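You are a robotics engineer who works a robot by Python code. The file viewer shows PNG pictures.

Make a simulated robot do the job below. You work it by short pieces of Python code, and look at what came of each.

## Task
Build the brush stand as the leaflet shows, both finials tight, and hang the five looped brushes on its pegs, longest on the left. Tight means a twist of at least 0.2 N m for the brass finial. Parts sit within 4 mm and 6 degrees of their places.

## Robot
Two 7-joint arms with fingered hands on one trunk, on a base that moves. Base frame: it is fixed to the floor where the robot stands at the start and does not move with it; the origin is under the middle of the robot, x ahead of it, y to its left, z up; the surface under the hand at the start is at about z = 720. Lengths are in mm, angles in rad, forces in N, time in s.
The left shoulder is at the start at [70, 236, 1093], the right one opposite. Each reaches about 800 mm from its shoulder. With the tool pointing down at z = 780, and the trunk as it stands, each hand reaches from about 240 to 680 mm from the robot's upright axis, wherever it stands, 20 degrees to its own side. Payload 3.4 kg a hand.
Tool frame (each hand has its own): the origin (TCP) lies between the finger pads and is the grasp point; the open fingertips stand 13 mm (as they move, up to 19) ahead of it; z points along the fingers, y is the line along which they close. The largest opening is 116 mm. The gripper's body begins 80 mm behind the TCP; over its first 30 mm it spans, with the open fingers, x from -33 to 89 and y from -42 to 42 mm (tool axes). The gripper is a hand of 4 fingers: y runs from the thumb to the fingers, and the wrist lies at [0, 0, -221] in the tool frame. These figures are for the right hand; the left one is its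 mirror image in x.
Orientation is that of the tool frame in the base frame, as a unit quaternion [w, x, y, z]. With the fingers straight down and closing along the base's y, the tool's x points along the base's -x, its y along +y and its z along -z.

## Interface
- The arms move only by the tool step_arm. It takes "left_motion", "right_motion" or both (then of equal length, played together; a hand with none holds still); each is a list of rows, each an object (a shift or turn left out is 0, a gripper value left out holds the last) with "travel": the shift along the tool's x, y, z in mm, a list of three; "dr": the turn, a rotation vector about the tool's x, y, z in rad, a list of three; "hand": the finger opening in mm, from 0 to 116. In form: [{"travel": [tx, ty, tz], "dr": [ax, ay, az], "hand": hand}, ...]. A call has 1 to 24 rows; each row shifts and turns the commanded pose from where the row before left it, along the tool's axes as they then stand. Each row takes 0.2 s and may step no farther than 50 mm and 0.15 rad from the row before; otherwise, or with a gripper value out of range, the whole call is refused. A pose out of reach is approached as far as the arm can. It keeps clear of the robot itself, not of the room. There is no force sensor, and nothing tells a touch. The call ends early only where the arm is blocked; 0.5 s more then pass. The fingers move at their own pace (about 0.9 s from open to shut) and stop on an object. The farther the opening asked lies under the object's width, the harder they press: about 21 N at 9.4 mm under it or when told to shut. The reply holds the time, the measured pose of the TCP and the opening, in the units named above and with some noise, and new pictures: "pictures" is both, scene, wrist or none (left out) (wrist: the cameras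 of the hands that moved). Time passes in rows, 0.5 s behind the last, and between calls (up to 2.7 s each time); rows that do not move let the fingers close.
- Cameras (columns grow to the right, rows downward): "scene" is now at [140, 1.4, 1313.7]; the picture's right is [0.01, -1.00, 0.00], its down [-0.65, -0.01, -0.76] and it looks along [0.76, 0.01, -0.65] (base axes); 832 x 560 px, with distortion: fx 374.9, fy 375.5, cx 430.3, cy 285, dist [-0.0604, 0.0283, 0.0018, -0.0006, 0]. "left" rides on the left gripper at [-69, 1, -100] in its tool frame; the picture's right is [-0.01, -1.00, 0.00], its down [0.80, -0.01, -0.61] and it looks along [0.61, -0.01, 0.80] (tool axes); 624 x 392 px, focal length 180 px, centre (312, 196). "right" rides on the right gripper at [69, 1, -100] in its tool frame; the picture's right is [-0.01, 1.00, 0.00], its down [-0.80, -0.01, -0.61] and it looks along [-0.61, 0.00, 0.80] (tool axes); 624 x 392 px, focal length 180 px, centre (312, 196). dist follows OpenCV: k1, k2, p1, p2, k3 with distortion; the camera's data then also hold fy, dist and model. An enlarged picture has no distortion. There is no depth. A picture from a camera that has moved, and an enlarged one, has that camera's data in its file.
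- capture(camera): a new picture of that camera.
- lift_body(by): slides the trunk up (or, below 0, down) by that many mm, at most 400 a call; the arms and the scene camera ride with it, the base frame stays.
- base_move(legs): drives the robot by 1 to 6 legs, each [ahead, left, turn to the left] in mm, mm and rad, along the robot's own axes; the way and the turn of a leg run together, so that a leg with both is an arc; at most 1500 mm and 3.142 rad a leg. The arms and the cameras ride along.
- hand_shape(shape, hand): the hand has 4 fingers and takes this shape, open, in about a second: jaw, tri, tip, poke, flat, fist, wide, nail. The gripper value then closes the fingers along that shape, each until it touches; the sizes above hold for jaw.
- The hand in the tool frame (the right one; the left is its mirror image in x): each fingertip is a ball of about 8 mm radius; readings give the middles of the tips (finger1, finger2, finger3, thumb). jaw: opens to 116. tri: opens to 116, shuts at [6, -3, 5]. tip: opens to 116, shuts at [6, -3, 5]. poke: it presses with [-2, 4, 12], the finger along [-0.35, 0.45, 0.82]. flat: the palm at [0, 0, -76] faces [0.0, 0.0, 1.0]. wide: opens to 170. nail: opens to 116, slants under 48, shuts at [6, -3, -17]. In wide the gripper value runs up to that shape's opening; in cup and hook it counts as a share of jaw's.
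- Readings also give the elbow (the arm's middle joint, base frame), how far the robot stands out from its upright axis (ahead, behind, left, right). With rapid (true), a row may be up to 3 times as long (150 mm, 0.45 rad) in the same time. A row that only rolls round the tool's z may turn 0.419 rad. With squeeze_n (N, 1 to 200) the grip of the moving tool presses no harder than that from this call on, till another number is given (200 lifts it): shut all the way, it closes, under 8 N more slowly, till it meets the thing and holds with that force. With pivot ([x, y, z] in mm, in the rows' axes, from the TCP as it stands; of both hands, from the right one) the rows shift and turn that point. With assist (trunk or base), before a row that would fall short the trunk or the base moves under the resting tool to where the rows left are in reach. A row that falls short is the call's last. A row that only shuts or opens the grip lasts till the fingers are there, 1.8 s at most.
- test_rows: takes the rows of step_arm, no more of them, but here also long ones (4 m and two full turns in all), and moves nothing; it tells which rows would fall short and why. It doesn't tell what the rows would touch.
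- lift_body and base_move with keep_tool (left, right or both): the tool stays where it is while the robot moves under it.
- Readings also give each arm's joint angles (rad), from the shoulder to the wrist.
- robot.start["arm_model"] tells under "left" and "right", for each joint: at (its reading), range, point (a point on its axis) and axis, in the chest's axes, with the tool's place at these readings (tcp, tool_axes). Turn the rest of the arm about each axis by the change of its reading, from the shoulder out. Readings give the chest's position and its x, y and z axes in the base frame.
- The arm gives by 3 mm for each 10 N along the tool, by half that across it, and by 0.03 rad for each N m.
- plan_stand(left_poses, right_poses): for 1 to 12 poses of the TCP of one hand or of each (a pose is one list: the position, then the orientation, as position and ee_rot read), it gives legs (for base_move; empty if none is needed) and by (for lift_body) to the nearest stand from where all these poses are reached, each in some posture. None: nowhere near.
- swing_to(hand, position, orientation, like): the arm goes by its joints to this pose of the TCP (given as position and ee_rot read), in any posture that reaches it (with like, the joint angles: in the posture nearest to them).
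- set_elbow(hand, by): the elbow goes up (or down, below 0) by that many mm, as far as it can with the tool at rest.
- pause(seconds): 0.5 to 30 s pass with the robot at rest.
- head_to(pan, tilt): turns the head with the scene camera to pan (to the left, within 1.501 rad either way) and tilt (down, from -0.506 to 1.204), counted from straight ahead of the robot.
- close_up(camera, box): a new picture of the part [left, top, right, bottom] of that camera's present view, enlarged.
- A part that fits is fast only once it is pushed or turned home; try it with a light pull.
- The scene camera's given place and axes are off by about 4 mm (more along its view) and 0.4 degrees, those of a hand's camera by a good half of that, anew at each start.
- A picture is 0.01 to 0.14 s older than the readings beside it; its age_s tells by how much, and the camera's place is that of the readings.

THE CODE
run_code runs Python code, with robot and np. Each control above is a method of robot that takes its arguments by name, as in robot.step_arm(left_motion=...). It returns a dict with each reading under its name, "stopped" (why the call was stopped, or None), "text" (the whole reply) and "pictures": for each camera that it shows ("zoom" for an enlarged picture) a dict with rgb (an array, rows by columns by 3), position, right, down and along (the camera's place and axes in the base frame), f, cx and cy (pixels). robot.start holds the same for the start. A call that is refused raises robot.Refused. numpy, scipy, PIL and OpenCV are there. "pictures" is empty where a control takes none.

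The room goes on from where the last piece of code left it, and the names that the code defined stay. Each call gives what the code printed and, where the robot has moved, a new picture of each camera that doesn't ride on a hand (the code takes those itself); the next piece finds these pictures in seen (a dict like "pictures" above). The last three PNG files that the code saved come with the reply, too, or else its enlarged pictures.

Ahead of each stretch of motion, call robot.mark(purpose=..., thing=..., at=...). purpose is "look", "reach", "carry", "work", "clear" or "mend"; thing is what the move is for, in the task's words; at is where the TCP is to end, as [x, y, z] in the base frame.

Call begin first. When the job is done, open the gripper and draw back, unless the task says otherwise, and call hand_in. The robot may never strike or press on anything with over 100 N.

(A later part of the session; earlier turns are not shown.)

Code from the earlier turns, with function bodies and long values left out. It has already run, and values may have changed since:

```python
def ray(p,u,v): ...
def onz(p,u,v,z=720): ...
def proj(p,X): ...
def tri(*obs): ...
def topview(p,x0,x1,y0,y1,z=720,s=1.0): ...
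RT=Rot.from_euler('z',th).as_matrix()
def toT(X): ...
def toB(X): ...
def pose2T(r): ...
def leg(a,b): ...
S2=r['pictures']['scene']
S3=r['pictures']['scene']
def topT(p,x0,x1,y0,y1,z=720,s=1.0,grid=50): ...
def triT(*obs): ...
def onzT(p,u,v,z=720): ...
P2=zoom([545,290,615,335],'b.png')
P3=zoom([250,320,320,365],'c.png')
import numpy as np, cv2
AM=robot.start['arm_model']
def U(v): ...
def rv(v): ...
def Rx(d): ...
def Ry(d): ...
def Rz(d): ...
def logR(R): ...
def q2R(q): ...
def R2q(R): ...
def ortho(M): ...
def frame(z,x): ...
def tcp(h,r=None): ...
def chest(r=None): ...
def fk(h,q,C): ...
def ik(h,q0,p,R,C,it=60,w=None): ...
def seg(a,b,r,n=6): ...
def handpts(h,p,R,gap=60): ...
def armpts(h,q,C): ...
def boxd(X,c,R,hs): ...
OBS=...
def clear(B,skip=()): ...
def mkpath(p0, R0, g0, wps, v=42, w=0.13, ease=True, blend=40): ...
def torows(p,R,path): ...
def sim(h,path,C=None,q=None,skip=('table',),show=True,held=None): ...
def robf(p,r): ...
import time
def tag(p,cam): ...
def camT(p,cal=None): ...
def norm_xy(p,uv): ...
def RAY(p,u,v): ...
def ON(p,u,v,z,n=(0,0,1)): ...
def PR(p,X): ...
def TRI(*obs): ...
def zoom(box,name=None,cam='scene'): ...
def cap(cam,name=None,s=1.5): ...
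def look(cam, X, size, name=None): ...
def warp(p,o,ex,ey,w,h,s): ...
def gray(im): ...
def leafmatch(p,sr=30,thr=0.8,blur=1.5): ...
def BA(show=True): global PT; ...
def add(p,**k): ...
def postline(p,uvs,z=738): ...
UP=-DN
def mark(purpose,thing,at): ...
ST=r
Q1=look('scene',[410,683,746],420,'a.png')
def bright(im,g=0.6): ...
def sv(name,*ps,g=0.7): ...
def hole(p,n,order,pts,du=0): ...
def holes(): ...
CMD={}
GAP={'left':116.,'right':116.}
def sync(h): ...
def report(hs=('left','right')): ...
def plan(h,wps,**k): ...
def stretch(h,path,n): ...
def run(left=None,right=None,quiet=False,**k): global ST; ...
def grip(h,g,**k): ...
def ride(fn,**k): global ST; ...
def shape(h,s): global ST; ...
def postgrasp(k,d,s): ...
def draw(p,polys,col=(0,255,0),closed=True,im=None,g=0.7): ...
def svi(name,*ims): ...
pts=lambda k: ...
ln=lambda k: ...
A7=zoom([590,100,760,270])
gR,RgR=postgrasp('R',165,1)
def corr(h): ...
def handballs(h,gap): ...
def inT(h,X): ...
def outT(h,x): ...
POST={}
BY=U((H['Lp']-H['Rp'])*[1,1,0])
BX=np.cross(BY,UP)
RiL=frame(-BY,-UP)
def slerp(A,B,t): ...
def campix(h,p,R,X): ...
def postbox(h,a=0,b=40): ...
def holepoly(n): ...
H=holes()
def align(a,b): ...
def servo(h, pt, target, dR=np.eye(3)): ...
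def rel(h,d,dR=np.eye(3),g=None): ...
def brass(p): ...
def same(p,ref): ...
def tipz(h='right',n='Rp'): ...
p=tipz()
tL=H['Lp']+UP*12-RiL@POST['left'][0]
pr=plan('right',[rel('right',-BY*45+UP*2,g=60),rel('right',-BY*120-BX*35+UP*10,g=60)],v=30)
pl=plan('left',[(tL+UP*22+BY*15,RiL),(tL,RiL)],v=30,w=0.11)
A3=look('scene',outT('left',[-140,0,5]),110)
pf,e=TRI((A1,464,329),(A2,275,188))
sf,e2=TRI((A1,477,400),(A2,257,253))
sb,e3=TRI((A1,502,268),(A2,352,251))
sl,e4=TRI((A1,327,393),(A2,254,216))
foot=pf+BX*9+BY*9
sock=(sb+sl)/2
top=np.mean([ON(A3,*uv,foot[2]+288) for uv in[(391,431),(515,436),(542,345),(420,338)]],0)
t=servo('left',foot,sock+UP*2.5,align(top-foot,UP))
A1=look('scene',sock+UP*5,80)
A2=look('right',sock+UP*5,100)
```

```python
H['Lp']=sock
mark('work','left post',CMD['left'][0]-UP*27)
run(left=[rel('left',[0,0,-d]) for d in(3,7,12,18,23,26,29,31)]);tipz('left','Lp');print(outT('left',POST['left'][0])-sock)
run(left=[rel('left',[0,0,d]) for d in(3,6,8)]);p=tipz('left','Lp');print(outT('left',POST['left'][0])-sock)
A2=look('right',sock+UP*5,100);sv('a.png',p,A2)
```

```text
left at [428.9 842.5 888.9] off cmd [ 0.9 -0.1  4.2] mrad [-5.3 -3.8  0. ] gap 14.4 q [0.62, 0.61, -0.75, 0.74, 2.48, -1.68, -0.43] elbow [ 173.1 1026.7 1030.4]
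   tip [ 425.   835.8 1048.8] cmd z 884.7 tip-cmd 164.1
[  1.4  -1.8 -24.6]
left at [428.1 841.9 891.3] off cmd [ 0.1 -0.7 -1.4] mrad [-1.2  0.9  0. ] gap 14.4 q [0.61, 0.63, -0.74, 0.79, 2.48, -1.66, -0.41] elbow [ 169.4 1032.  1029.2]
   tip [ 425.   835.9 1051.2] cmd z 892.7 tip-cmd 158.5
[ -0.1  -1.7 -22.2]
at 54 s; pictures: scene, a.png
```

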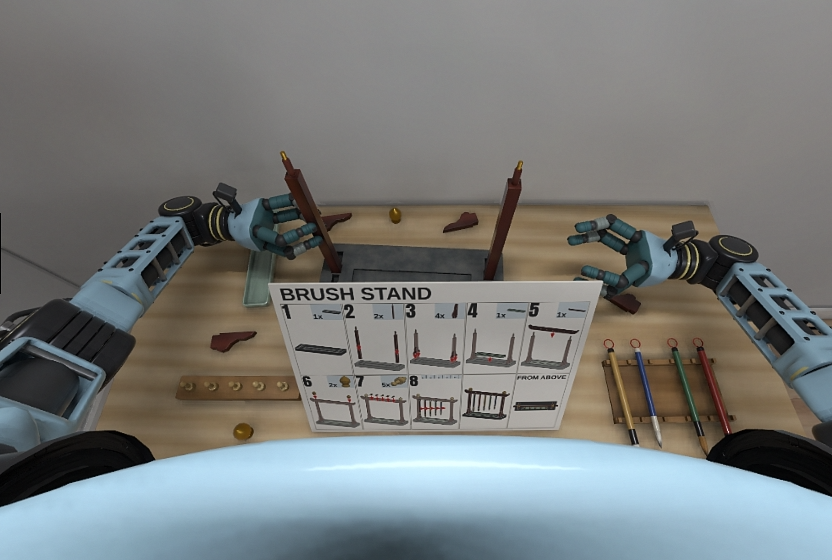

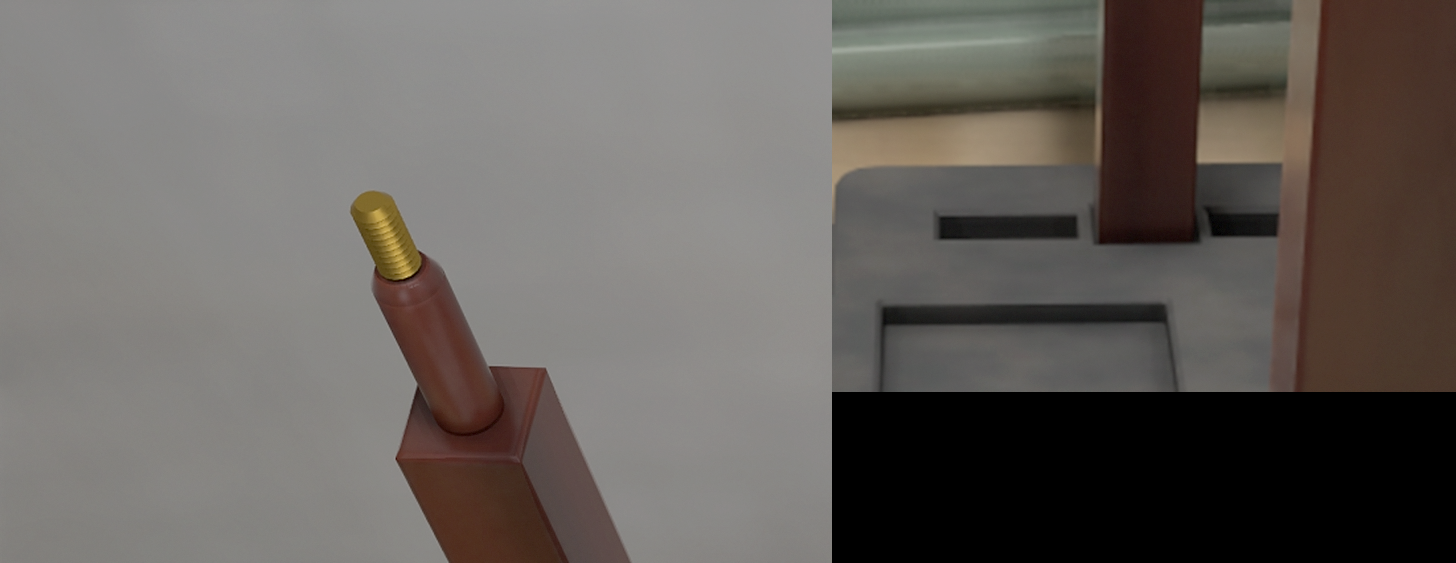

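```python
PROF=np.array([(67.2,0),(0,0),(0,3.3),(-13.5,3.3),(-13.5,28.2),(0,28.2),(0,32.7),(7.4,35.7),(17.2,31.5),(24,20.9),(35.1,13.6),(47.8,13.6),(61.5,7.7)])
def fit2(local,world):
    a=np.array(local,float);b=np.array(world)[:,:2];ca,cb=a.mean(0),b.mean(0);u,s_,vt=np.linalg.svd((a-ca).T@(b-cb));M=(u@vt).T
    return cb-M@ca,M,np.abs((a-ca)@M.T+cb-b).max()
def brpose(p,idx,uvs,z=731.5):
    o,M,e=fit2(PROF[idx],[ON(p,*uv,z) for uv in uvs]);e1=np.r_[M[:,0],0];e2=np.r_[M[:,1],0];print('bracket',o,e1*100,e2*100,'err',round(e,1))
    return np.r_[o,z-6],np.c_[e1,e2,np.cross(e1,e2)]
BR={}
BR[4]=brpose(P2,list(range(13)),[(194,177),(474,335),(481,324),(538,358),(586,284),(533,250),(538,237),(512,210),(463,199),(414,215),(353,211),(301,182),(233,167)])
BR[1]=brpose(P3,list(range(13)),[(578,174),(256,193),(255,207),(190,211),(168,317),(230,315),(229,334),(263,345),(314,323),(356,275),(415,241),(477,237),(545,208)])
BR[2]=brpose(Q1,[0,1,3,4,7],[(165,17),(43,34),(20,42),(21,82),(62,89)])
BR[3]=brpose(Q1,[0,1,3,4,7],[(528,93),(645,69),(668,58),(655,18),(616,15)])
print('legs',ON(S3,293,494,0),ON(S3,590,491,0),ON(S2,546,385,0))
print('wall',ON(S2,651,256,0))
H['Rp']=H['Rp']+[0.6,1.6,0]
BY=U((H['Lp']-H['Rp'])*[1,1,0]);BX=np.cross(BY,UP);RB=np.c_[BX,BY,UP];print(np.degrees(np.arctan2(BX[1],BX[0])))
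def setposts():
    for k in 'RL':
        OBS['post'+k]=([*H[k+'p'][:2],880],RB,[9,9,133]);OBS['tip'+k]=([*H[k+'p'][:2],1033],RB,[5,5,21])
setposts()
OBS['strut']=([255,644,770],np.eye(3),[35,128,50])
def armpts(h,q,C):
    p,R,P,A=fk(h,q,C);w=p-R[:,2]*221
    return np.array(seg(P[1],P[3],52,6)+seg(P[3],P[3]*0.15+w*0.85,45,10)+seg(P[3]-A[3]*18,P[3]+A[3]*18,50,2)+seg(w-A[5]*20,w+A[5]*20,39,3))
_hb=handballs
def handballs(h,gap): return _hb(h,gap)[:-1]
def Bgrasp(h,o,Rb,beta=10,e1=22,e2=12):
    # hand that holds the bracket across its thickness with the pair far from the camera
    s=1 if h=='right' else -1;b=np.radians(beta)
    z=-np.cos(b)*Rb[:,0]-np.sin(b)*Rb[:,1];R=frame(z,s*Rb[:,1]);c=o+Rb@[e1,e2,0]
    return c-R@[-19*s,0,4.5],R
def Agrasp(h,o,Rb,tilt=0,dn=-2.5):
    s=1 if h=='right' else -1;b=np.radians(tilt)
    R=frame(np.cos(b)*Rb[:,2]-np.sin(b)*Rb[:,0],s*Rb[:,0]);c=o+Rb@[-7.5,15.8,dn]
    return c-R@[19*s,0,5],R
def slot(n):
    e2=BX if n[1]=='b' else -BX;return H[n[0]+'p']+e2*10.2,np.c_[UP,e2,np.cross(UP,e2)]
def stand(x,y,a,z): return np.array([x,y,z],float),Rz(a)
def evalq(h,q,C,gap=20,skip=('table','base')):
    p,R,_,_=fk(h,q,C);d=clear(armpts(h,q,C));k=min(d,key=d.get);return d[k],k
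def sweep(h,p,R,C,q0):
    q,ep,er=ik(h,q0,p,R,C,200)
    if ep>1 or er>0.01: return None
    out=[(0,q)]
    for sg in(1,-1):
        qq=q.copy()
        for i in range(1,14):
            pp,RR,P,A=fk(h,qq,C);J=np.r_[np.cross(A,pp-P).T/300,A.T];n=np.linalg.svd(J)[2][-1]
            de=np.cross(A[:3],P[3]-P[:3]).T@n[:3];ax=U(pp-RR[:,2]*221-P[1]);t=np.cross(ax,P[3]-P[1])
            n*=np.sign(de@t)*sg;qq,ep,er=ik(h,np.clip(qq+0.15*n,*np.array(AM[h]['range']).T),p,R,C)
            if ep>1 or er>0.01: break
            out.append((sg*i,qq.copy()))
    return [q for _,q in sorted(out,key=lambda x:x[0])],q
QS={'right':np.array([1.1,0.8,-1.38,0.96,1.39,-1.26,0.35]),'left':np.array([1.0,0.9,-1.2,1.2,1.4,-1.3,0.7])}
def test(name,h,p,R,C):
    s=sweep(h,p,R,C,QS[h])
    if s is None: print('  ',name,h,'unreachable');return
    ev=[evalq(h,q,C) for q in s[0]];i=int(np.argmax([e[0] for e in ev]));n=evalq(h,s[1],C)
    print('  ',name,h,'nat',round(n[0]),n[1],fk(h,s[1],C)[2][3].round(),'best',round(ev[i][0]),ev[i][1],fk(h,s[0][i],C)[2][3].round(),np.round(s[0][i],1).tolist())
for n,h,b in[('Rf','right',8),('Lf','left',8),('Rb','right',14),('Lb','left',14)]:
    p,R=Bgrasp(h,*slot(n),b);print(n,{k:round(v) for k,v in clear(handpts(h,p,R,14)).items() if v<50})
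for C in[stand(-25,680,0,1120),stand(-25,680,0,1200),stand(-25,680,0,1280),stand(-25,680,0,1360)]:
    print(C[0])
    for n,h,b in[('Rf','right',8),('Lf','left',8),('Rb','right',14),('Lb','left',14)]: test(n,h,*Bgrasp(h,*slot(n),b),C)
    for n,h,t in[(4,'right',0),(3,'right',20),(2,'left',0),(1,'left',0)]: test(n,h,*Agrasp(h,*BR[n],t),C)
```

```text
bracket [341.7 263.1] [62.1 78.3  0. ] [ 78.3 -62.1   0. ] err 0.7
bracket [ 297.4 1050.4] [  6.  -99.8   0. ] [-99.8  -6.    0. ] err 0.5
bracket [565.8 891.3] [ 16.3 -98.7   0. ] [-98.7 -16.3   0. ] err 0.8
bracket [543.1 557.9] [-23.3  97.3   0. ] [97.3 23.3  0. ] err 1.1
legs [  21.1 1168.8    0. ] [23.2 69.1  0. ] [  42.6 1171.6    0. ]
wall [ 905.4 2363.8    0. ]
-3.1762131520195522
Rf {'leaf': 35, 'strut': 32, 'table': 36, 'base': 6, 'postR': -5}
Lf {'leaf': 49, 'table': 37, 'base': 7, 'postL': -5}
Rb {'table': 32, 'base': 2, 'postR': 5}
Lb {'table': 33, 'base': 3, 'postL': 5}
[ -25.  680. 1120.]
   Rf right nat -14 leaf [ 229.  259. 1041.] best -2 leaf [ 247.  265. 1087.] [1.4, 0.8, -1.9, 2.1, 1.1, -1.3, -0.1]
   Lf left nat 6 postL [ 216. 1109. 1031.] best 8 postL [ 189. 1096.  974.] [0.7, 0.8, -1.1, 2.1, 0.9, -1.6, -0.6]
   Rb right nat 8 postR [ 273.  335. 1020.] best 11 postR [ 289.  333. 1073.] [1.4, 0.5, -1.7, 1.3, 1.7, -1.4, 2.4]
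   Lb left nat -5 postL [ 276. 1011. 1012.] best -1 postL [ 297. 1012. 1087.] [1.5, 0.5, -1.9, 1.2, 1.8, -1.4, 2.3]
   4 right nat 152 leaf [  76.  172. 1099.] best 152 leaf [  77.  172. 1101.] [1.1, 1.5, -1.6, 1.8, 1.4, -1.1, 1.0]
   3 right nat -44 postR [ 302.  451. 1033.] best -37 tipR [ 313.  471. 1083.] [1.5, -0.0, -2.3, 0.7, 1.8, -1.2, 0.5]
   2 left nat 36 wall [ 270. 1029. 1018.] best 41 wall [246. 968. 944.] [0.8, 0.2, -0.4, 1.0, 0.4, -1.7, 0.4]
   1 left nat 165 leaf [  51. 1191. 1120.] best 167 leaf [ 134. 1159. 1209.] [-0.6, 2.1, -0.3, 2.1, 1.5, -0.6, 0.8]
[ -25.  680. 1200.]
   Rf right nat -2 leaf [ 228.  273. 1091.] best -2 leaf [ 237.  275. 1105.] [1.1, 0.8, -1.8, 1.9, 0.9, -1.2, -0.2]
   Lf left nat 6 postL [ 214. 1095. 1083.] best 8 postL [ 177. 1086. 1032.] [0.6, 0.8, -1.2, 1.9, 0.8, -1.4, -0.6]
   Rb right nat 3 postR [ 268.  357. 1070.] best 8 postR [ 311.  392. 1176.] [1.6, 0.3, -2.4, 1.1, 2.2, -1.0, 2.2]
   Lb left nat -10 postL [ 270.  987. 1065.] best -4 tipL [ 307.  970. 1154.] [1.5, 0.3, -2.2, 1.0, 2.0, -1.2, 2.1]
   4 right nat 152 leaf [ 103.  182. 1142.] best 153 leaf [  42.  228. 1030.] [-0.2, 0.9, -0.1, 1.6, 0.9, -1.4, 0.8]
   3 right unreachable
   2 left nat 38 wall [ 273.  987. 1070.] best 41 wall [ 254.  959. 1031.] [0.8, 0.2, -0.6, 0.7, 0.6, -1.4, 0.4]
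   1 left nat 166 leaf [  78. 1185. 1155.] best 167 leaf [ 110. 1182. 1184.] [1.7, 1.4, -2.6, 1.9, 1.2, -0.7, 0.7]
[ -25.  680. 1280.]
   Rf right nat -1 leaf [ 227.  297. 1140.] best -1 leaf [ 204.  295. 1116.] [0.8, 0.7, -1.5, 1.7, 0.7, -1.2, -0.3]
   Lf left nat 7 postL [ 214. 1072. 1133.] best 9 postL [ 171. 1065. 1089.] [0.5, 0.7, -1.2, 1.7, 0.7, -1.2, -0.6]
   Rb right nat -6 postR [ 264.  403. 1123.] best 0 postR [ 286.  407. 1159.] [1.1, 0.2, -1.9, 0.8, 1.7, -1.2, 2.2]
   Lb left nat -21 tipL [ 268.  931. 1125.] best -19 tipL [ 280.  932. 1145.] [1.1, 0.2, -1.7, 0.6, 1.6, -1.3, 2.0]
   4 right nat 152 leaf [ 128.  205. 1174.] best 153 leaf [  67.  242. 1095.] [-0.0, 0.9, -0.3, 1.3, 0.9, -1.2, 0.7]
   3 right unreachable
   2 left unreachable
   1 left nat 165 leaf [ 100. 1167. 1183.] best 169 leaf [ 178. 1150. 1232.] [1.4, 1.1, -2.6, 1.6, 1.2, -0.5, 0.9]
[ -25.  680. 1360.]
   Rf right nat -1 leaf [ 223.  334. 1185.] best 0 leaf [ 188.  331. 1157.] [0.6, 0.5, -1.5, 1.4, 0.6, -1.0, -0.4]
   Lf left nat 7 postL [ 213. 1035. 1181.] best 9 postL [ 168. 1029. 1144.] [0.5, 0.5, -1.3, 1.3, 0.6, -1.0, -0.7]
   Rb right unreachable
   Lb left unreachable
   4 right nat 153 leaf [ 151.  253. 1195.] best 153 leaf [ 190.  260. 1220.] [0.9, 0.8, -2.1, 0.9, 1.9, -0.5, 0.7]
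   3 right unreachable
   2 left unreachable
   1 left nat 164 leaf [ 119. 1131. 1208.] best 168 leaf [ 213. 1101. 1251.] [1.1, 0.8, -2.6, 1.3, 1.5, -0.2, 0.8]
at 54 s; pictures: none, as the robot has not moved
```

```python
p7=np.array([499.8,253.5,794.9]);R7=RgR;ny=R7[:,1];print(ny)
for uv,y in [((455,279),-10),((481,280),0),((480,302),-10),((447,338),-10),((421,333),-10),((190,250),0),((205,297),-12),((233,285),-12),((215,238),0),((333,250),0),((475,258),0),((362,183),0),((497,243),-20),((430,130),-45),((384,160),-40),((440,205),-40)]:
    yy=y*np.sign(ny[0]);X=ON(A7,*uv,(p7+ny*yy)@ny,ny);print(uv,(X-p7)@R7)
import itertools
def natural(h,p,R,C):
    q,ep,er=ik(h,QS[h],p,R,C,120)
    if ep>1 or er>0.01 or q[3]<0.45: return -99,None
    return evalq(h,q,C)[0],q
def okstand(x,y,a):
    M=Rz(a)[:2,:2];col=np.array([[-20,115],[-20,-115],[-265,115],[-265,-115]])@M.T+[x,y]
    if col[:,0].max()>-30: return False
    for l in([40,70],[40,1170],[-319,1172]):
        d=np.abs((np.array(l)-[x,y])@M)-[263,228]
        if np.linalg.norm(np.maximum(d,0))<70: return False
    return True
def search(ops,X,Y,A,Z,n=8):
    out=[]
    for x,y,a,z in itertools.product(X,Y,A,Z):
        if not okstand(x,y,a): continue
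        C=stand(x,y,a,z);v=[]
        for h,p,R in ops:
            v.append(round(natural(h,p,R,C)[0]))
            if v[-1]<0: break
        out.append((min(v),(x,y,a,z),v))
    out.sort(key=lambda t:-t[0])
    for o in out[:n]: print(o)
    return out
t0=time.time()
search([('left',*Bgrasp('left',*slot('Lb'),14)),('left',*Agrasp('left',*BR[2]))],[-20,-50,-80],[650,720,790],[0,-15,-30],[1120,1200]);print()
search([('right',*Bgrasp('right',*slot('Rb'),14)),('right',*Agrasp('right',*BR[3]))],[-20,-50,-80],[400,470,540,610],[0,15,30,45],[1120,1200]);print(time.time()-t0)
```

```text
[ 1.  -0.2  0. ]
(455, 279) [ -30.7  -10.  -134. ]
(481, 280) [ -49.4    0.  -126.1]
(480, 302) [ -50.8  -10.  -121.1]
(447, 338) [-51.5 -10.  -92.7]
(421, 333) [-37.5 -10.  -93.7]
(190, 250) [  93.8   -0.  -119.6]
(205, 297) [ 78.  -12.  -99.9]
(233, 285) [  68.4  -12.  -111.3]
(215, 238) [  85.5   -0.  -130. ]
(333, 250) [  27.5   -0.  -132.6]
(475, 258) [ -38.    -0.  -139.8]
(362, 183) [  36.4   -0.  -176. ]
(497, 243) [ -27.7  -20.  -169. ]
(430, 130) [  50.   -45.  -244.9]
(384, 160) [  56.1  -40.  -223.4]
(440, 205) [  21.1  -40.  -203.8]
(14, (-80, 790, -30, 1120), [14, 31])
(11, (-50, 790, -15, 1120), [11, 31])
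(10, (-80, 790, -30, 1200), [10, 32])
(7, (-80, 720, -30, 1120), [7, 33])
(6, (-50, 790, -15, 1200), [6, 33])
(5, (-50, 720, -15, 1120), [5, 33])
(4, (-20, 790, 0, 1120), [4, 33])
(4, (-80, 720, -30, 1200), [4, 34])

(15, (-50, 610, 15, 1200), [17, 15])
(13, (-50, 540, 15, 1120), [23, 13])
(13, (-50, 610, 15, 1120), [21, 13])
(13, (-80, 540, 30, 1200), [24, 13])
(13, (-80, 610, 30, 1200), [19, 13])
(12, (-80, 610, 30, 1120), [22, 12])
(11, (-80, 470, 30, 1120), [28, 11])
(11, (-80, 540, 30, 1120), [26, 11])
1.6795165538787842
at 54 s; pictures: none, as the robot has not moved
```

```python
def handballs(h,gap):
    s=1 if h=='right' else -1;B=[]
    for x in(-19,19):
        for y in(-1,1):
            k=[x,y*(36+0.3*gap),-40];B+=seg([x,y*28,-85],k,12.5,3)+seg(k,[x,y*(gap/2+8),5],8.5,4)
    for x in(-12,12):
        for y in(-20,20): B+=seg([x,y,-98],[x,y,-112],22,2)
    B+=[np.r_[79*s,y,-113,17] for y in(-3,3)]+seg([-41*s,0,-103],[-41*s,0,-120],12,2)+seg([0,0,-135],[0,0,-180],36,3)
    return np.array(B)
def Bgrasp(h,o,Rb,beta=17,e1=25,e2=11.5):
    s=1 if h=='right' else -1;b=np.radians(beta)
    z=-np.cos(b)*Rb[:,0]-np.sin(b)*Rb[:,1];R=frame(z,s*Rb[:,1]);c=o+Rb@[e1,e2,0]
    return c-R@[-19*s,0,4.5],R
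def Agrasp(h,o,Rb,tilt=0,dn=-2.5):
    s=1 if h=='right' else -1;b=np.radians(tilt)
    R=frame(np.cos(b)*Rb[:,2]-np.sin(b)*Rb[:,0],s*Rb[:,0]);c=o+Rb@[-8,15.8,dn]
    return c-R@[19*s,0,5],R
BRB=[np.r_[a,b,0,6] for a,b in[(-8,9),(-8,22),(8,29),(8,6),(22,6),(36,6),(50,6),(60,4)]]
def heldbr(p,R,o,Rb): B=np.array(BRB);B[:,:3]=(B[:,:3]@Rb.T+o-p)@R;return B
mark('work','left post',CMD['left'][0]-UP*6)
run(left=[rel('left',[0,0,-d]) for d in(3,5.5,7)],quiet=True)
mark('clear','left post',CMD['left'][0]+BY*60)
grip('left',50,quiet=True)
gA,RA=Agrasp('right',*BR[4])
# hand-over: both hands in a V over the leaflet's top
Rh=Rz(12)@np.c_[U([0,1,1]),[1,0,0],U([0,1,-1])];oh=np.array([270,660,1110.])
hA=Agrasp('right',oh,Rh);hB=Bgrasp('left',oh,Rh,20)
pr=plan('right',[(gA+UP*130+[0,20,0],slerp(CMD['right'][1],RA,0.8),50),(gA+UP*45,RA,46)])
pl=plan('left',[rel('left',BY*55+UP*4,g=60),(np.array([400,930,1050.]),slerp(CMD['left'][1],hB[1],0.4),45),(hB[0]-hB[1][:,2]*70,hB[1],38)])
q=sim('right',pr);ql=sim('left',pl)
pr2=mkpath(gA,RA,25,[(gA+UP*80,None),(np.array([300,400,1060.]),slerp(RA,hA[1],0.7)),(hA[0],hA[1])]);sim('right',pr2,q=q,held=heldbr(gA,RA,*BR[4]))
sim('left',mkpath(*pl[-1],[hB]),q=ql)
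```

```text
right 15 rows; ik err 0.2 q [0.07, 1.15, -0.43, 1.72, 1.09, -1.32, 0.99] elbow [  53.4  166.2 1088.8] {}
left 18 rows; ik err 0.2 q [1.25, 0.98, -0.83, 2.03, 2.21, -1.45, 2.75] elbow [ 185.6 1099.7 1173.1] {'hand-postL': (19, 0), 'hand-tipL': (30, 10)}
right 17 rows; ik err 0.1 q [-0.75, 2.38, 0.85, 2.19, 2.76, -0.68, 0.44] elbow [ 176.6  237.6 1351. ] {'hand-leaf': (49, 8), 'held-leaf': (43, 7), 'held-table': (22, 0)}
left 4 rows; ik err 0.2 q [1.19, 0.9, -0.93, 2.13, 2.06, -1.3, 2.82] elbow [ 199.  1084.5 1154.4] {}
at 56 s; pictures: scene
```

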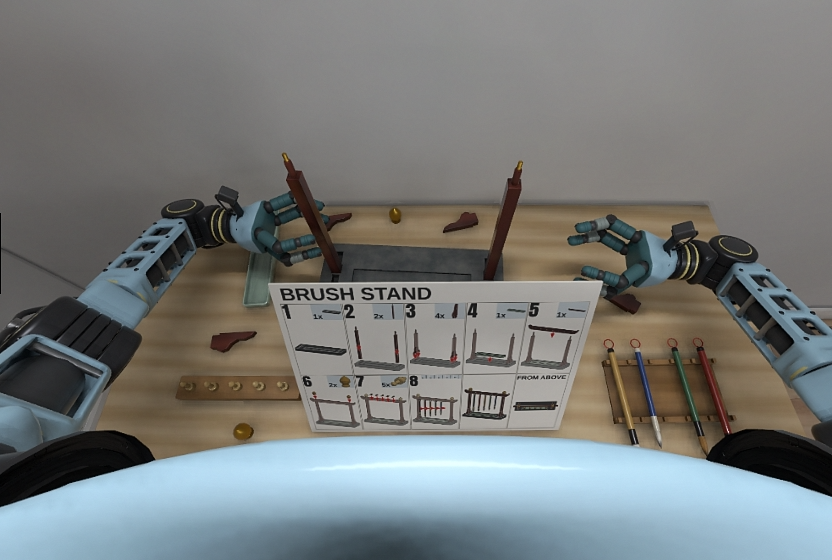

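```python
def check(**P):
    rows={h+'_motion':torows(*CMD[h],p if len(p)<=24 else [p[int(round(i))] for i in np.linspace(1,len(p)-1,24)]) for h,p in P.items()}
    for k,v in rows.items(): print([l for l in robot.test_rows(**{k:v})['text'].split('\n') if 'fingertips' not in l])
Rh=Rz(3)@np.c_[U([0,1,1]),[1,0,0],U([0,1,-1])];oh=np.array([290,660,1110.])
hA=Agrasp('right',oh,Rh);hB=Bgrasp('left',oh,Rh,20)
pl=plan('left',[rel('left',BY*55+UP*4,g=60),(np.array([400,940,1060.]),slerp(CMD['left'][1],hB[1],0.4),45),(hB[0]-hB[1][:,2]*70,hB[1],38)])
sim('left',pl)
check(right=pr+mkpath(*pr[-1],[(np.array([300,400,1060.]),slerp(RA,hA[1],0.7)),(hA[0],hA[1])]),left=pl+mkpath(*pl[-1],[hB]))
mark('reach','bracket',gA+UP*45)
run(left=pl,right=pr)
def brpoly(o,Rb,n=-6): return [np.array([o+Rb@[a,b,n] for a,b in PROF])]
A1=look('right',BR[4][0]+BR[4][1]@[20,15,0],140);svi('a.png',draw(A1,brpoly(*BR[4])),bright(cap('right')['rgb']))
```

```text
left 17 rows; ik err 0.2 q [1.35, 0.83, -0.94, 1.79, 2.24, -1.57, 2.57] elbow [ 219.5 1069.8 1180.3] {'hand-postL': (20, 0), 'hand-tipL': (32, 10)}
['every row is in reach']
['every row is in reach']
left at [ 339.2  724.1 1172.6] off cmd [-2.3 -1.3  0. ] mrad [ 4.6 -3.7 -3.3] gap 37.9 q [1.33, 0.83, -0.92, 1.82, 2.23, -1.58, 2.59] elbow [ 221.6 1071.9 1177.4]
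right at [334.8 229.9 778.5] off cmd [-2.5 -2.2  0.5] mrad [2.8 0.6 5.1] gap 46.5 q [-1.09, 2.14, 0.17, 1.73, 1.78, -0.57, 1.09] elbow [ 167.4  186.3 1254.2]
at 60 s; pictures: scene, a.png
```

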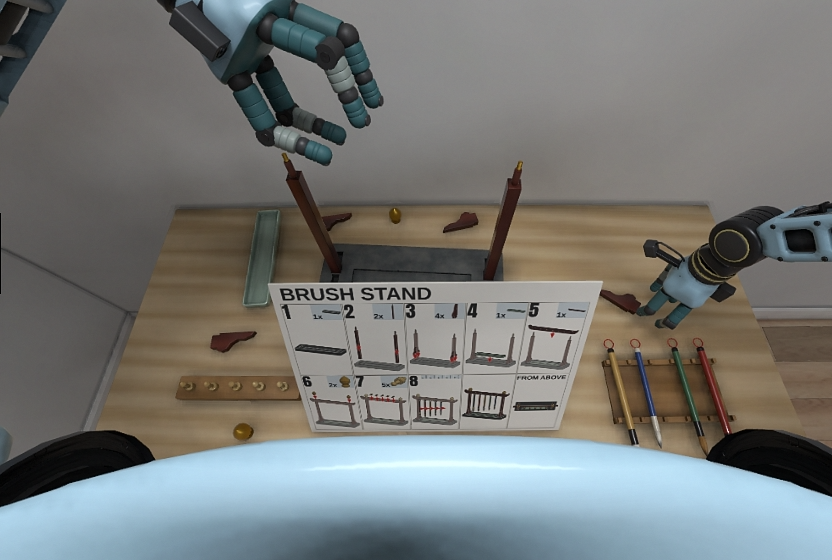

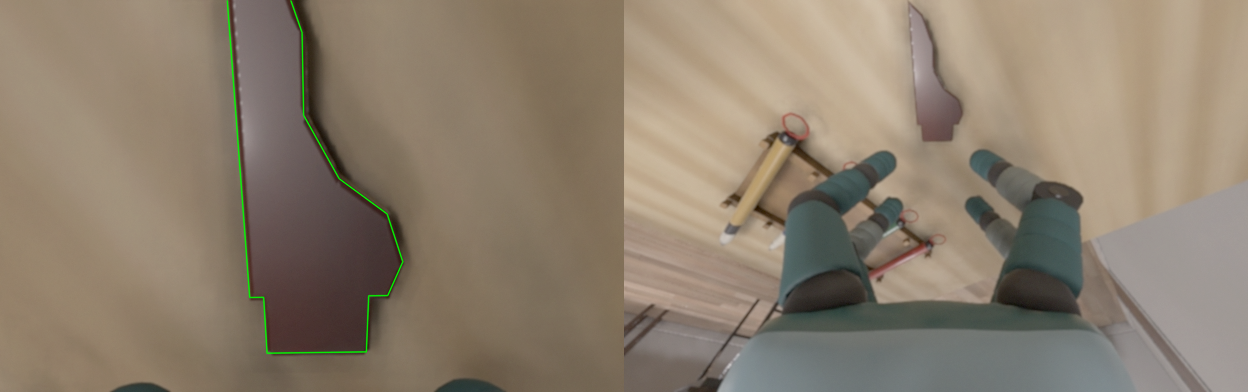

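```python
B1=look('scene',[200,225,745],330);sv('a.png',B1)
B2=look('right',[280,290,745],110);sv('b.png',B2)
```

```text
at 60 s; pictures: a.png, b.png
```

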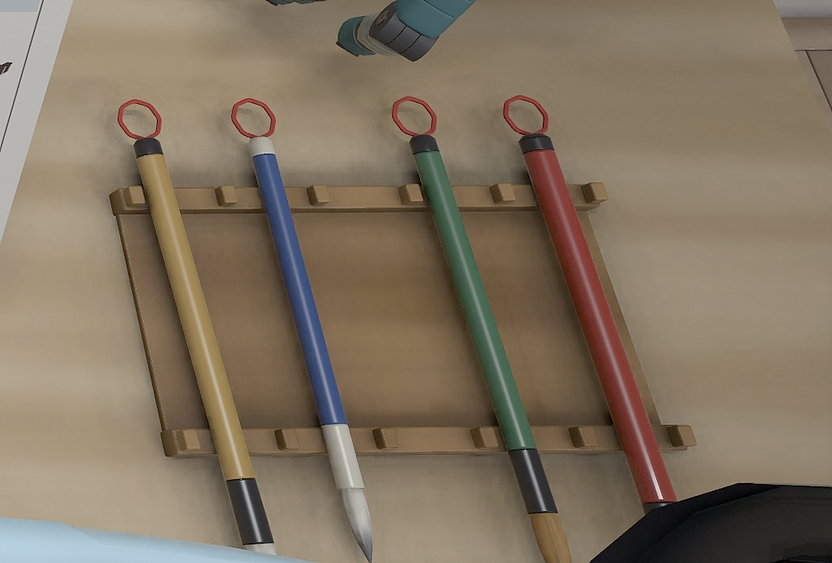

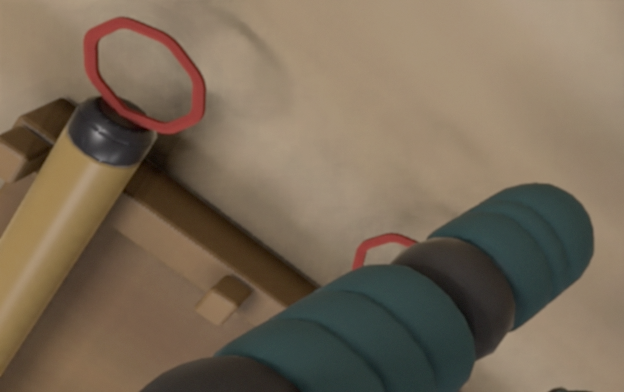

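```python
lc,e=TRI((B1,139,119),(B2,145,74));print('tan loop',lc,e)
LOOP={'tan':lc,'blue':ON(B1,253,118,lc[2]-1),'green':ON(B1,414,116,lc[2]-0.5),'red':ON(B1,526,115,lc[2]+0.5)};print(LOOP)
B=handpts('right',gA,RA,38);print({k:round(float((np.linalg.norm(B[:,:3]-c,axis=1)-B[:,3]-10).min()),1) for k,c in LOOP.items()})
def exact(h,p,R=None,g=None):
    # commanded pose that should make the measured pose p,R
    pm,Rm=tcp(h);return (np.array(p)-(pm-CMD[h][0]),CMD[h][1] if R is None else R,GAP[h] if g is None else g)
mark('reach','bracket',gA)
run(right=plan('right',[exact('right',gA,RA,38)],v=20));print(gA,ST['right_fingertips'])
grip('right',0);print(ST['right_fingertips'])
svi('a.png',draw(cap('right'),brpoly(*BR[4])),draw(look('right',BR[4][0]+BR[4][1]@[10,15,0],100),brpoly(*BR[4])))
```

```text
tan loop [272.5 320.8 737.3] [0.3 0.3]
{'tan': array([272.5, 320.8, 737.3]), 'blue': array([273.2, 270.1, 736.3]), 'green': array([273.7, 199. , 736.8]), 'red': array([273.6, 150.2, 737.8])}
{'tan': 46.8, 'blue': 22.1, 'green': 28.6, 'red': 70.7}
right at [336.8 231.  757.3] off cmd [-3.  -3.3 24.8] mrad [-2.8 -0.6  3.1] gap 40.2 q [-1.16, 2.43, -0.02, 1.69, 2.25, -0.31, 0.86] elbow [ 218.5  233.4 1263.7]
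[337.3 232.1 733. ] [[19.0, 29.0, 4.8], [-19.2, 28.2, 5.0], [-19.0, -27.8, 5.0], [18.5, -29.1, 4.8]]
right at [336.6 230.9 757.4] off cmd [-3.1 -3.5 24.9] mrad [-5.5 -1.3  3.1] gap 0.0 q [-1.15, 2.43, -0.03, 1.69, 2.24, -0.31, 0.86] elbow [ 218.5  233.4 1263.7]
[[19.5, 7.2, 5.2], [-19.9, 5.6, 5.1], [-18.4, -5.6, 6.7], [18.9, -4.7, 5.8]]
at 64 s; pictures: scene, a.png
```

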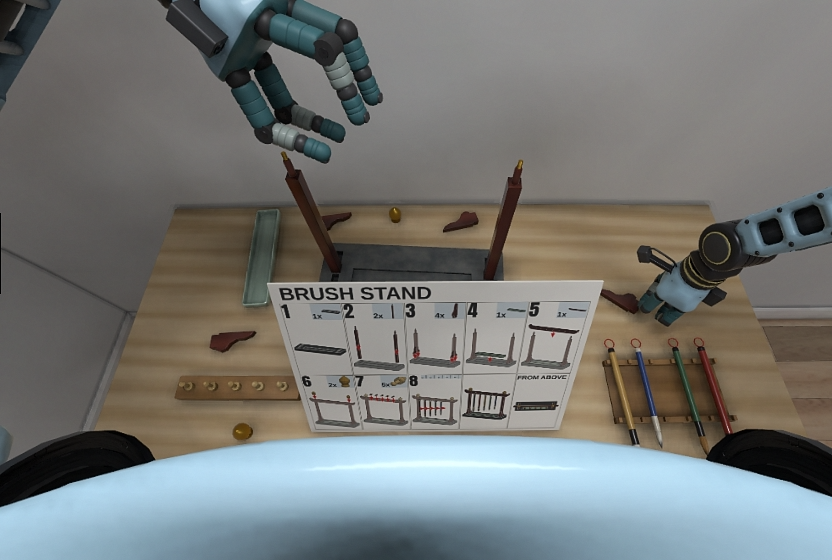

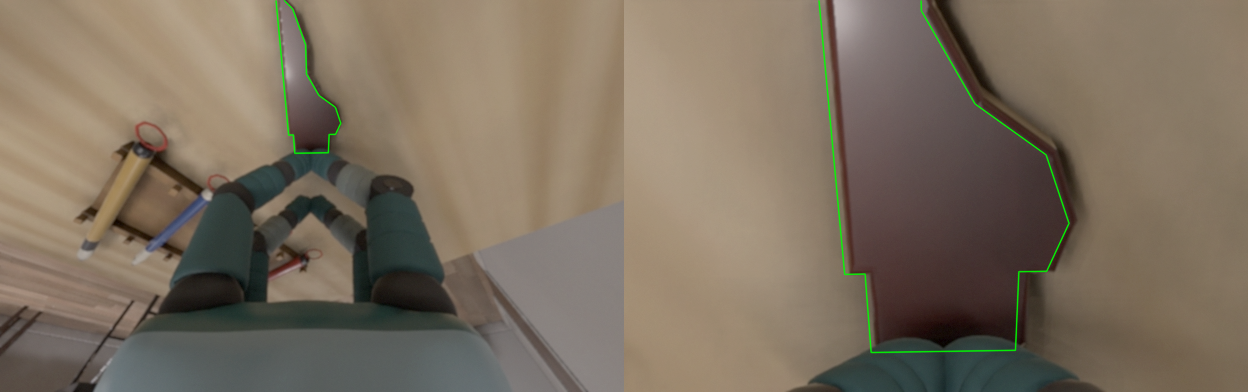

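```python
print(ST['text'])
print(robot.test_rows(right_motion=[{'travel':[0,0,0]}])['text'])
print(robot.test_rows(right_motion=[{'travel':[0,0,25]}])['text'])
p,R=tcp('right');s_=sweep('right',p,R,chest(),np.array(ST['right_joint angles']))
for q in s_[0]: print(np.round(q,2).tolist(),fk('right',q,chest())[2][3])
```

```text
time: 63.8
left_position: [1202.2, 88.6, 1171.5]
left_ee_rot: [-0.328, 0.523, 0.749, -0.241]
left_finger_gap: 37.9
left_shape: jaw
left_fingertips: [[-18.7, 27.3, 4.0], [18.8, 26.6, 3.6], [19.0, -27.3, 4.8], [-19.1, -27.9, 5.1]]
left_joint angles: [1.337, 0.826, -0.913, 1.812, 2.232, -1.581, 2.59]
left_elbow: [1463.2, 347.0, 1175.5]
right_position: [755.6, -122.0, 757.4]
right_ee_rot: [0.002, 0.994, -0.109, -0.002]
right_finger_gap: 0.0
right_shape: jaw
right_fingertips: [[19.5, 7.2, 5.2], [-19.9, 5.6, 5.1], [-18.4, -5.6, 6.7], [18.9, -4.7, 5.8]]
right_joint angles: [-1.154, 2.433, -0.026, 1.688, 2.244, -0.312, 0.864]
right_elbow: [706.6, -14.5, 1263.7]
right joints allow a turn about the tool's z of: [2.094, -4.014]
trunk travel left (down, up): [-713.0, 227.0]
robot x, y, heading: [963.7, 410.3, -1.124]
stands out: [518.0, 263.0, 498.0, 487.0]
chest position: [966.0, 405.5, 1204.1]
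chest axes: [[0.4335, -0.9012, -0.0027], [0.9012, 0.4335, 0.0004], [0.0008, -0.0027, 1.0]]
head pan, tilt: [0.002, 1.101]
every row is in reach
right fingertips at the last pose, as now bent (base frame): [[774.0, -132.0, 753.0], [737.0, -122.0, 753.0], [739.0, -112.0, 753.0], [776.0, -122.0, 754.0]]
right hand would fall short: row 1 (row 1: joint 1 at its end (1 is at the shoulder); short by 25.0 mm and 0.0 rad; another posture of the arm reaches the last pose; with assist the robot looks for a place from which the rows are in reach)
right fingertips at the last pose, as now bent (base frame): [[774.0, -132.0, 728.0], [737.0, -122.0, 728.0], [739.0, -113.0, 728.0], [776.0, -122.0, 729.0]]
Traceback (most recent call last):
  File "code47", line 5, in <module>
    for q in s_[0]: print(np.round(q,2).tolist(),fk('right',q,chest())[2][3])
             ~~^^^
TypeError: 'NoneType' object is not subscriptable
at 64 s; pictures: scene
```

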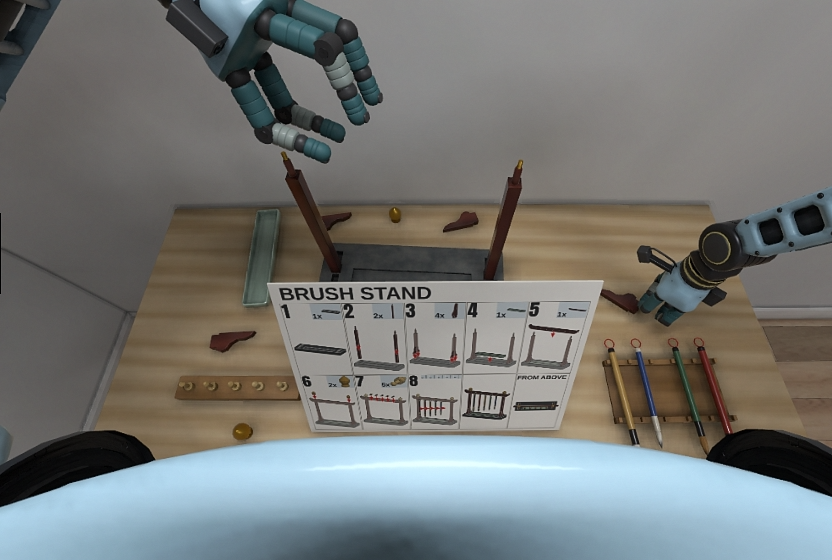

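```python
sync('right');C=chest()
rg=np.array(AM['right']['range']);q0=np.clip(ST['right_joint angles'],rg[:,0],rg[:,1])
for dz,dx in((100,0),(150,0),(150,-50)):
    p1=CMD['right'][0]+UP*dz+[dx,0,0];q1=sim('right',plan('right',[(p1,RA)]),q=q0)
    s_=sweep('right',p1,RA,C,q1)
    print([ (np.round(q[:3],2).tolist(),fk('right',q,C)[2][3].round().tolist()) for q in s_[0][::3]])
    for qs in([0.2,1.2,-0.5,1.8,1.1,-1.3,1.0],[-0.3,1.2,-0.1,1.8,1.1,-1.3,1.0]):
        q2,ep,er=ik('right',qs,gA+UP*90,RA,C,200)
        P=np.array([fk('right',q1+(q2-q1)*t,C)[0] for t in np.linspace(0,1,7)]);print('  ',np.round(q2,2).tolist(),P.round().tolist())
```

```text
right 4 rows; ik err 0.0 q [-0.72, 2.42, -0.18, 1.88, 2.26, -0.5, 0.83] elbow [ 173.1  227.5 1336.2] {}
[([-0.77, 2.57, -0.25], [195.0, 258.0, 1348.0]), ([-0.77, 2.57, -0.25], [195.0, 258.0, 1348.0]), ([-0.77, 2.57, -0.25], [195.0, 258.0, 1348.0]), ([-0.77, 2.57, -0.25], [195.0, 258.0, 1348.0]), ([-0.74, 2.47, -0.21], [181.0, 238.0, 1341.0]), ([-0.7, 2.29, -0.12], [154.0, 204.0, 1322.0]), ([-0.67, 2.05, 0.01], [120.0, 171.0, 1285.0]), ([-0.76, 1.82, 0.24], [90.0, 150.0, 1239.0]), ([-1.0, 1.71, 0.56], [76.0, 144.0, 1212.0])]
   [0.13, 1.31, -0.46, 1.82, 1.23, -1.33, 1.04] [[337.0, 231.0, 857.0], [323.0, 203.0, 867.0], [309.0, 187.0, 866.0], [301.0, 182.0, 857.0], [302.0, 188.0, 843.0], [314.0, 205.0, 830.0], [337.0, 232.0, 823.0]]
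   [-0.03, 1.16, -0.2, 1.82, 1.11, -1.47, 0.98] [[337.0, 231.0, 857.0], [323.0, 214.0, 862.0], [312.0, 203.0, 860.0], [307.0, 198.0, 851.0], [309.0, 202.0, 840.0], [320.0, 213.0, 829.0], [337.0, 232.0, 823.0]]
right 5 rows; ik err 0.0 q [-0.52, 2.43, -0.24, 1.94, 2.29, -0.62, 0.8] elbow [ 143.9  228.4 1365.1] {}
[([-0.57, 2.56, -0.29], [163.0, 257.0, 1378.0]), ([-0.57, 2.56, -0.29], [163.0, 257.0, 1378.0]), ([-0.57, 2.56, -0.29], [163.0, 257.0, 1378.0]), ([-0.57, 2.56, -0.29], [163.0, 257.0, 1378.0]), ([-0.54, 2.49, -0.26], [152.0, 241.0, 1372.0]), ([-0.48, 2.29, -0.18], [125.0, 203.0, 1347.0]), ([-0.42, 2.04, -0.09], [95.0, 168.0, 1303.0]), ([-0.41, 1.77, 0.06], [68.0, 146.0, 1245.0]), ([-0.62, 1.64, 0.35], [57.0, 141.0, 1212.0])]
   [0.13, 1.31, -0.46, 1.82, 1.23, -1.33, 1.04] [[337.0, 231.0, 907.0], [324.0, 209.0, 905.0], [313.0, 195.0, 895.0], [307.0, 190.0, 878.0], [308.0, 194.0, 858.0], [318.0, 209.0, 838.0], [337.0, 232.0, 823.0]]
   [-0.03, 1.16, -0.2, 1.82, 1.11, -1.47, 0.98] [[337.0, 231.0, 907.0], [324.0, 219.0, 901.0], [316.0, 211.0, 889.0], [313.0, 207.0, 873.0], [316.0, 208.0, 856.0], [325.0, 216.0, 838.0], [337.0, 232.0, 823.0]]
right 6 rows; ik err 0.0 q [-0.39, 2.47, -0.42, 2.12, 2.26, -0.51, 0.79] elbow [ 121.1  232.7 1384.9] {}
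[([-0.44, 2.56, -0.43], [138.0, 254.0, 1394.0]), ([-0.44, 2.56, -0.43], [138.0, 254.0, 1394.0]), ([-0.44, 2.56, -0.43], [138.0, 254.0, 1394.0]), ([-0.44, 2.56, -0.43], [138.0, 254.0, 1394.0]), ([-0.42, 2.52, -0.43], [130.0, 244.0, 1390.0]), ([-0.31, 2.34, -0.4], [100.0, 208.0, 1369.0]), ([-0.15, 2.11, -0.42], [64.0, 172.0, 1329.0]), ([0.1, 1.9, -0.54], [36.0, 150.0, 1282.0]), ([0.42, 1.79, -0.79], [21.0, 142.0, 1249.0])]
   [0.13, 1.31, -0.46, 1.82, 1.23, -1.33, 1.04] [[287.0, 231.0, 907.0], [287.0, 223.0, 901.0], [289.0, 216.0, 889.0], [295.0, 212.0, 874.0], [305.0, 212.0, 857.0], [319.0, 218.0, 839.0], [337.0, 232.0, 823.0]]
   [-0.03, 1.16, -0.2, 1.82, 1.11, -1.47, 0.98] [[287.0, 231.0, 907.0], [288.0, 234.0, 896.0], [294.0, 233.0, 884.0], [303.0, 230.0, 871.0], [315.0, 227.0, 855.0], [327.0, 227.0, 839.0], [337.0, 232.0, 823.0]]
at 64 s; pictures: none, as the robot has not moved
```

```python
STD=('time','left_','right_','trunk travel','robot x','stands out','chest ','head pan','left joints allow','right joints allow')
def extra(r): return [l for l in r['text'].split('\n') if l.strip() and not l.startswith(STD)]
def run(left=None,right=None,quiet=False,**k):
    global ST
    P={h:p for h,p in(('left',left),('right',right)) if p}
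    n=max(len(p) for p in P.values());P={h:stretch(h,p,n) for h,p in P.items()}
    nc=int(np.ceil(n/24));cuts=np.linspace(0,n,nc+1).astype(int)
    for a,b in zip(cuts[:-1],cuts[1:]):
        r=robot.step_arm(**{h+'_motion':torows(*CMD[h],p[a:b]) for h,p in P.items()},**k);ST=r
        for h,p in P.items(): CMD[h]=p[b-1][:2];GAP[h]=p[b-1][2]
        far=[h for h in P if np.linalg.norm(tcp(h)[0]-CMD[h][0])>14 or np.linalg.norm(logR(tcp(h)[1]@CMD[h][1].T))>0.06]
        if extra(r): print('REPLY',extra(r))
        if r['stopped'] or far:
            report(P)
            for h in P: sync(h)
            raise RuntimeError('stopped: %s %s'%(r['stopped'],far))
    if not quiet: report(P)
    return True
def swing(h,p,R,like):
    global ST
    ST=robot.swing_to(hand=h,position=[float(x) for x in toB(p)],orientation=R2q(RT@R),like=[float(x) for x in like]);CMD[h]=(np.array(p,float),R);print(extra(ST));report([h])
mark('mend','bracket',gA+UP*60)
run(right=plan('right',[rel('right',[0,0,65],g=42)]))
ql=ik('right',[0.5,0.95,-0.9,1.7,1.2,-1.2,0.9],gA+UP*65,RA,chest(),200)[0];print(np.round(ql,2),fk('right',ql,chest())[2][3])
swing('right',gA+UP*65,RA,ql)
check(right=plan('right',[(gA,RA)]))
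```

```text
right at [337.9 230.4 823.7] off cmd [ 1.3 -0.4  1.3] mrad [ 0.  0. -0.] gap 41.2 q [-0.86, 2.34, -0.09, 1.83, 2.07, -0.48, 0.96] elbow [ 180.   213.3 1308. ]
[ 0.4  1.3 -0.8  1.8  1.3 -1.2  1.1] [  67.8  151.2 1136.8]
[]
right at [337.3 232.6 799.1] off cmd [0.1 0.5 1.1] mrad [ 1.7 -1.1  1.1] gap 41.4 q [0.37, 1.35, -0.81, 1.78, 1.26, -1.2, 1.06] elbow [  68.   150.5 1134.7]
['every row is in reach']
at 68 s; pictures: scene
```

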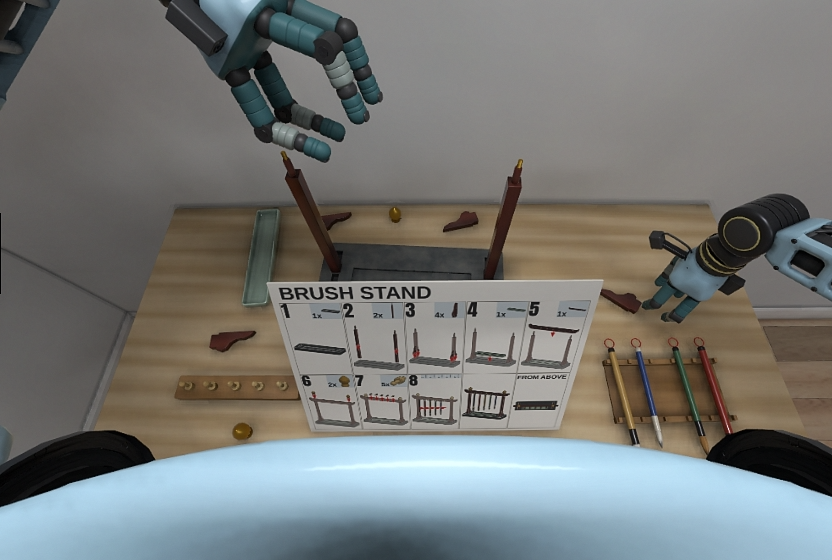

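```python
mark('reach','bracket',gA)
run(right=plan('right',[(gA-UP*0.3,RA,39)],v=24));print(gA,ST['right_fingertips'])
assert np.linalg.norm(tcp('right')[0]-gA)<2.5
grip('right',0);print(ST['right_fingertips'])
svi('a.png',draw(cap('right'),brpoly(*BR[4])),draw(look('right',BR[4][0]+BR[4][1]@[10,15,0],100),brpoly(*BR[4])))
for w in([(gA+UP*80,None),(np.array([300,400,1060.]),slerp(RA,hA[1],0.7)),(hA[0],hA[1])],[(gA+UP*70+[15,10,0],None),(np.array([345,390,960.]),slerp(RA,hA[1],0.6)),(np.array([315,470,1080.]),hA[1]),(hA[0],hA[1])]):
    pr=plan('right',w);sim('right',pr,held=heldbr(gA,RA,*BR[4]))
```

```text
right at [336.8 232.1 733.2] off cmd [-0.4 -0.1  0.5] mrad [1.1 1.7 3.1] gap 38.6 q [0.33, 1.21, -0.86, 1.62, 1.16, -1.11, 1.02] elbow [  72.6  164.7 1100.6]
[337.3 232.1 733. ] [[18.4, 27.6, 5.4], [-19.4, 26.6, 5.0], [-18.7, -27.8, 5.2], [19.5, -26.9, 3.9]]
right at [337.4 232.  733.5] off cmd [ 0.1 -0.1  0.8] mrad [ 2.3 -3.8  1.1] gap 17.2 q [0.33, 1.21, -0.86, 1.62, 1.16, -1.11, 1.02] elbow [  72.6  164.7 1100.6]
[[18.9, 20.9, 4.5], [-18.6, 11.7, 5.2], [-19.2, -10.5, 5.0], [18.4, -20.4, 4.7]]
right 17 rows; ik err 0.0 q [0.94, 0.73, -0.73, 2.23, 1.67, -1.39, 1.25] elbow [ 206.   243.2 1095.1] {'hand-leaf': (53, 8), 'held-leaf': (46, 7), 'held-table': (21, 0)}
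right 16 rows; ik err 0.0 q [0.98, 0.77, -0.78, 2.23, 1.7, -1.35, 1.24] elbow [ 205.8  236.9 1105. ] {'hand-leaf': (40, 8), 'held-leaf': (52, 8), 'held-table': (21, 0)}
at 71 s; pictures: scene, a.png
```

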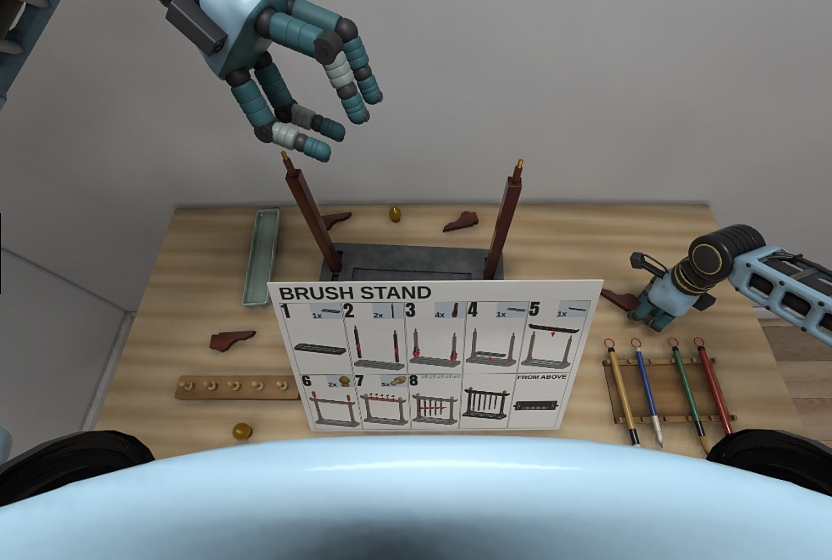

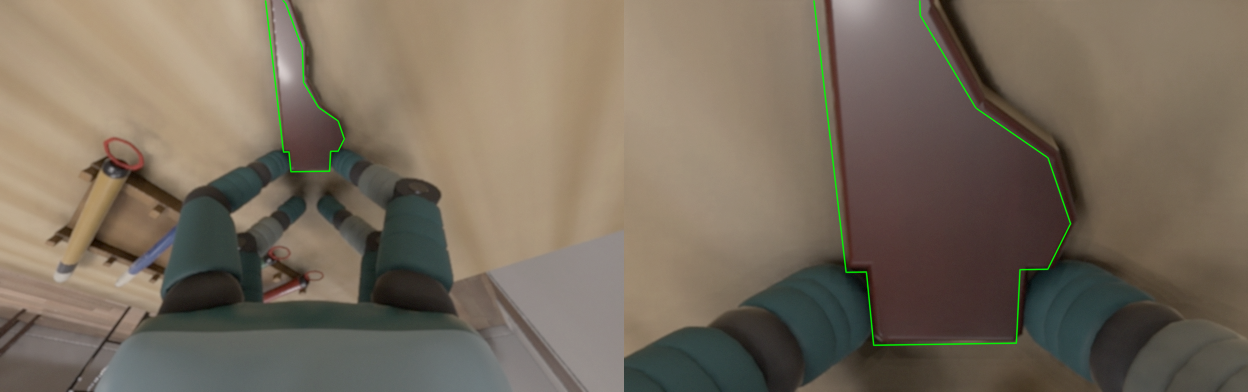

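```python
p,R=tcp('right');HELD={'right':((BR[4][0]-p)@R,R.T@BR[4][1])}
def heldpose(h): p,R=tcp(h);return p+R@HELD[h][0],R@HELD[h][1]
mark('carry','bracket',hA[0])
run(right=plan('right',[rel('right',[3,2,45])],v=25));print(ST['right_fingertips'])
o,Rb=heldpose('right');svi('a.png',draw(cap('right'),brpoly(o,Rb)),draw(look('right',o+Rb@[10,15,0],100),brpoly(o,Rb)))
```

```text
right at [341.3 233.  777.4] off cmd [ 1.  -1.1 -0.3] mrad [1.1 1.7 1.1] gap 14.9 q [0.35, 1.29, -0.82, 1.73, 1.22, -1.19, 1.05] elbow [  73.8  153.8 1122.6]
[[18.9, 19.0, 3.7], [-19.3, 6.0, 4.4], [-19.0, -4.5, 3.4], [18.9, -17.5, 3.4]]
at 73 s; pictures: scene, a.png
```

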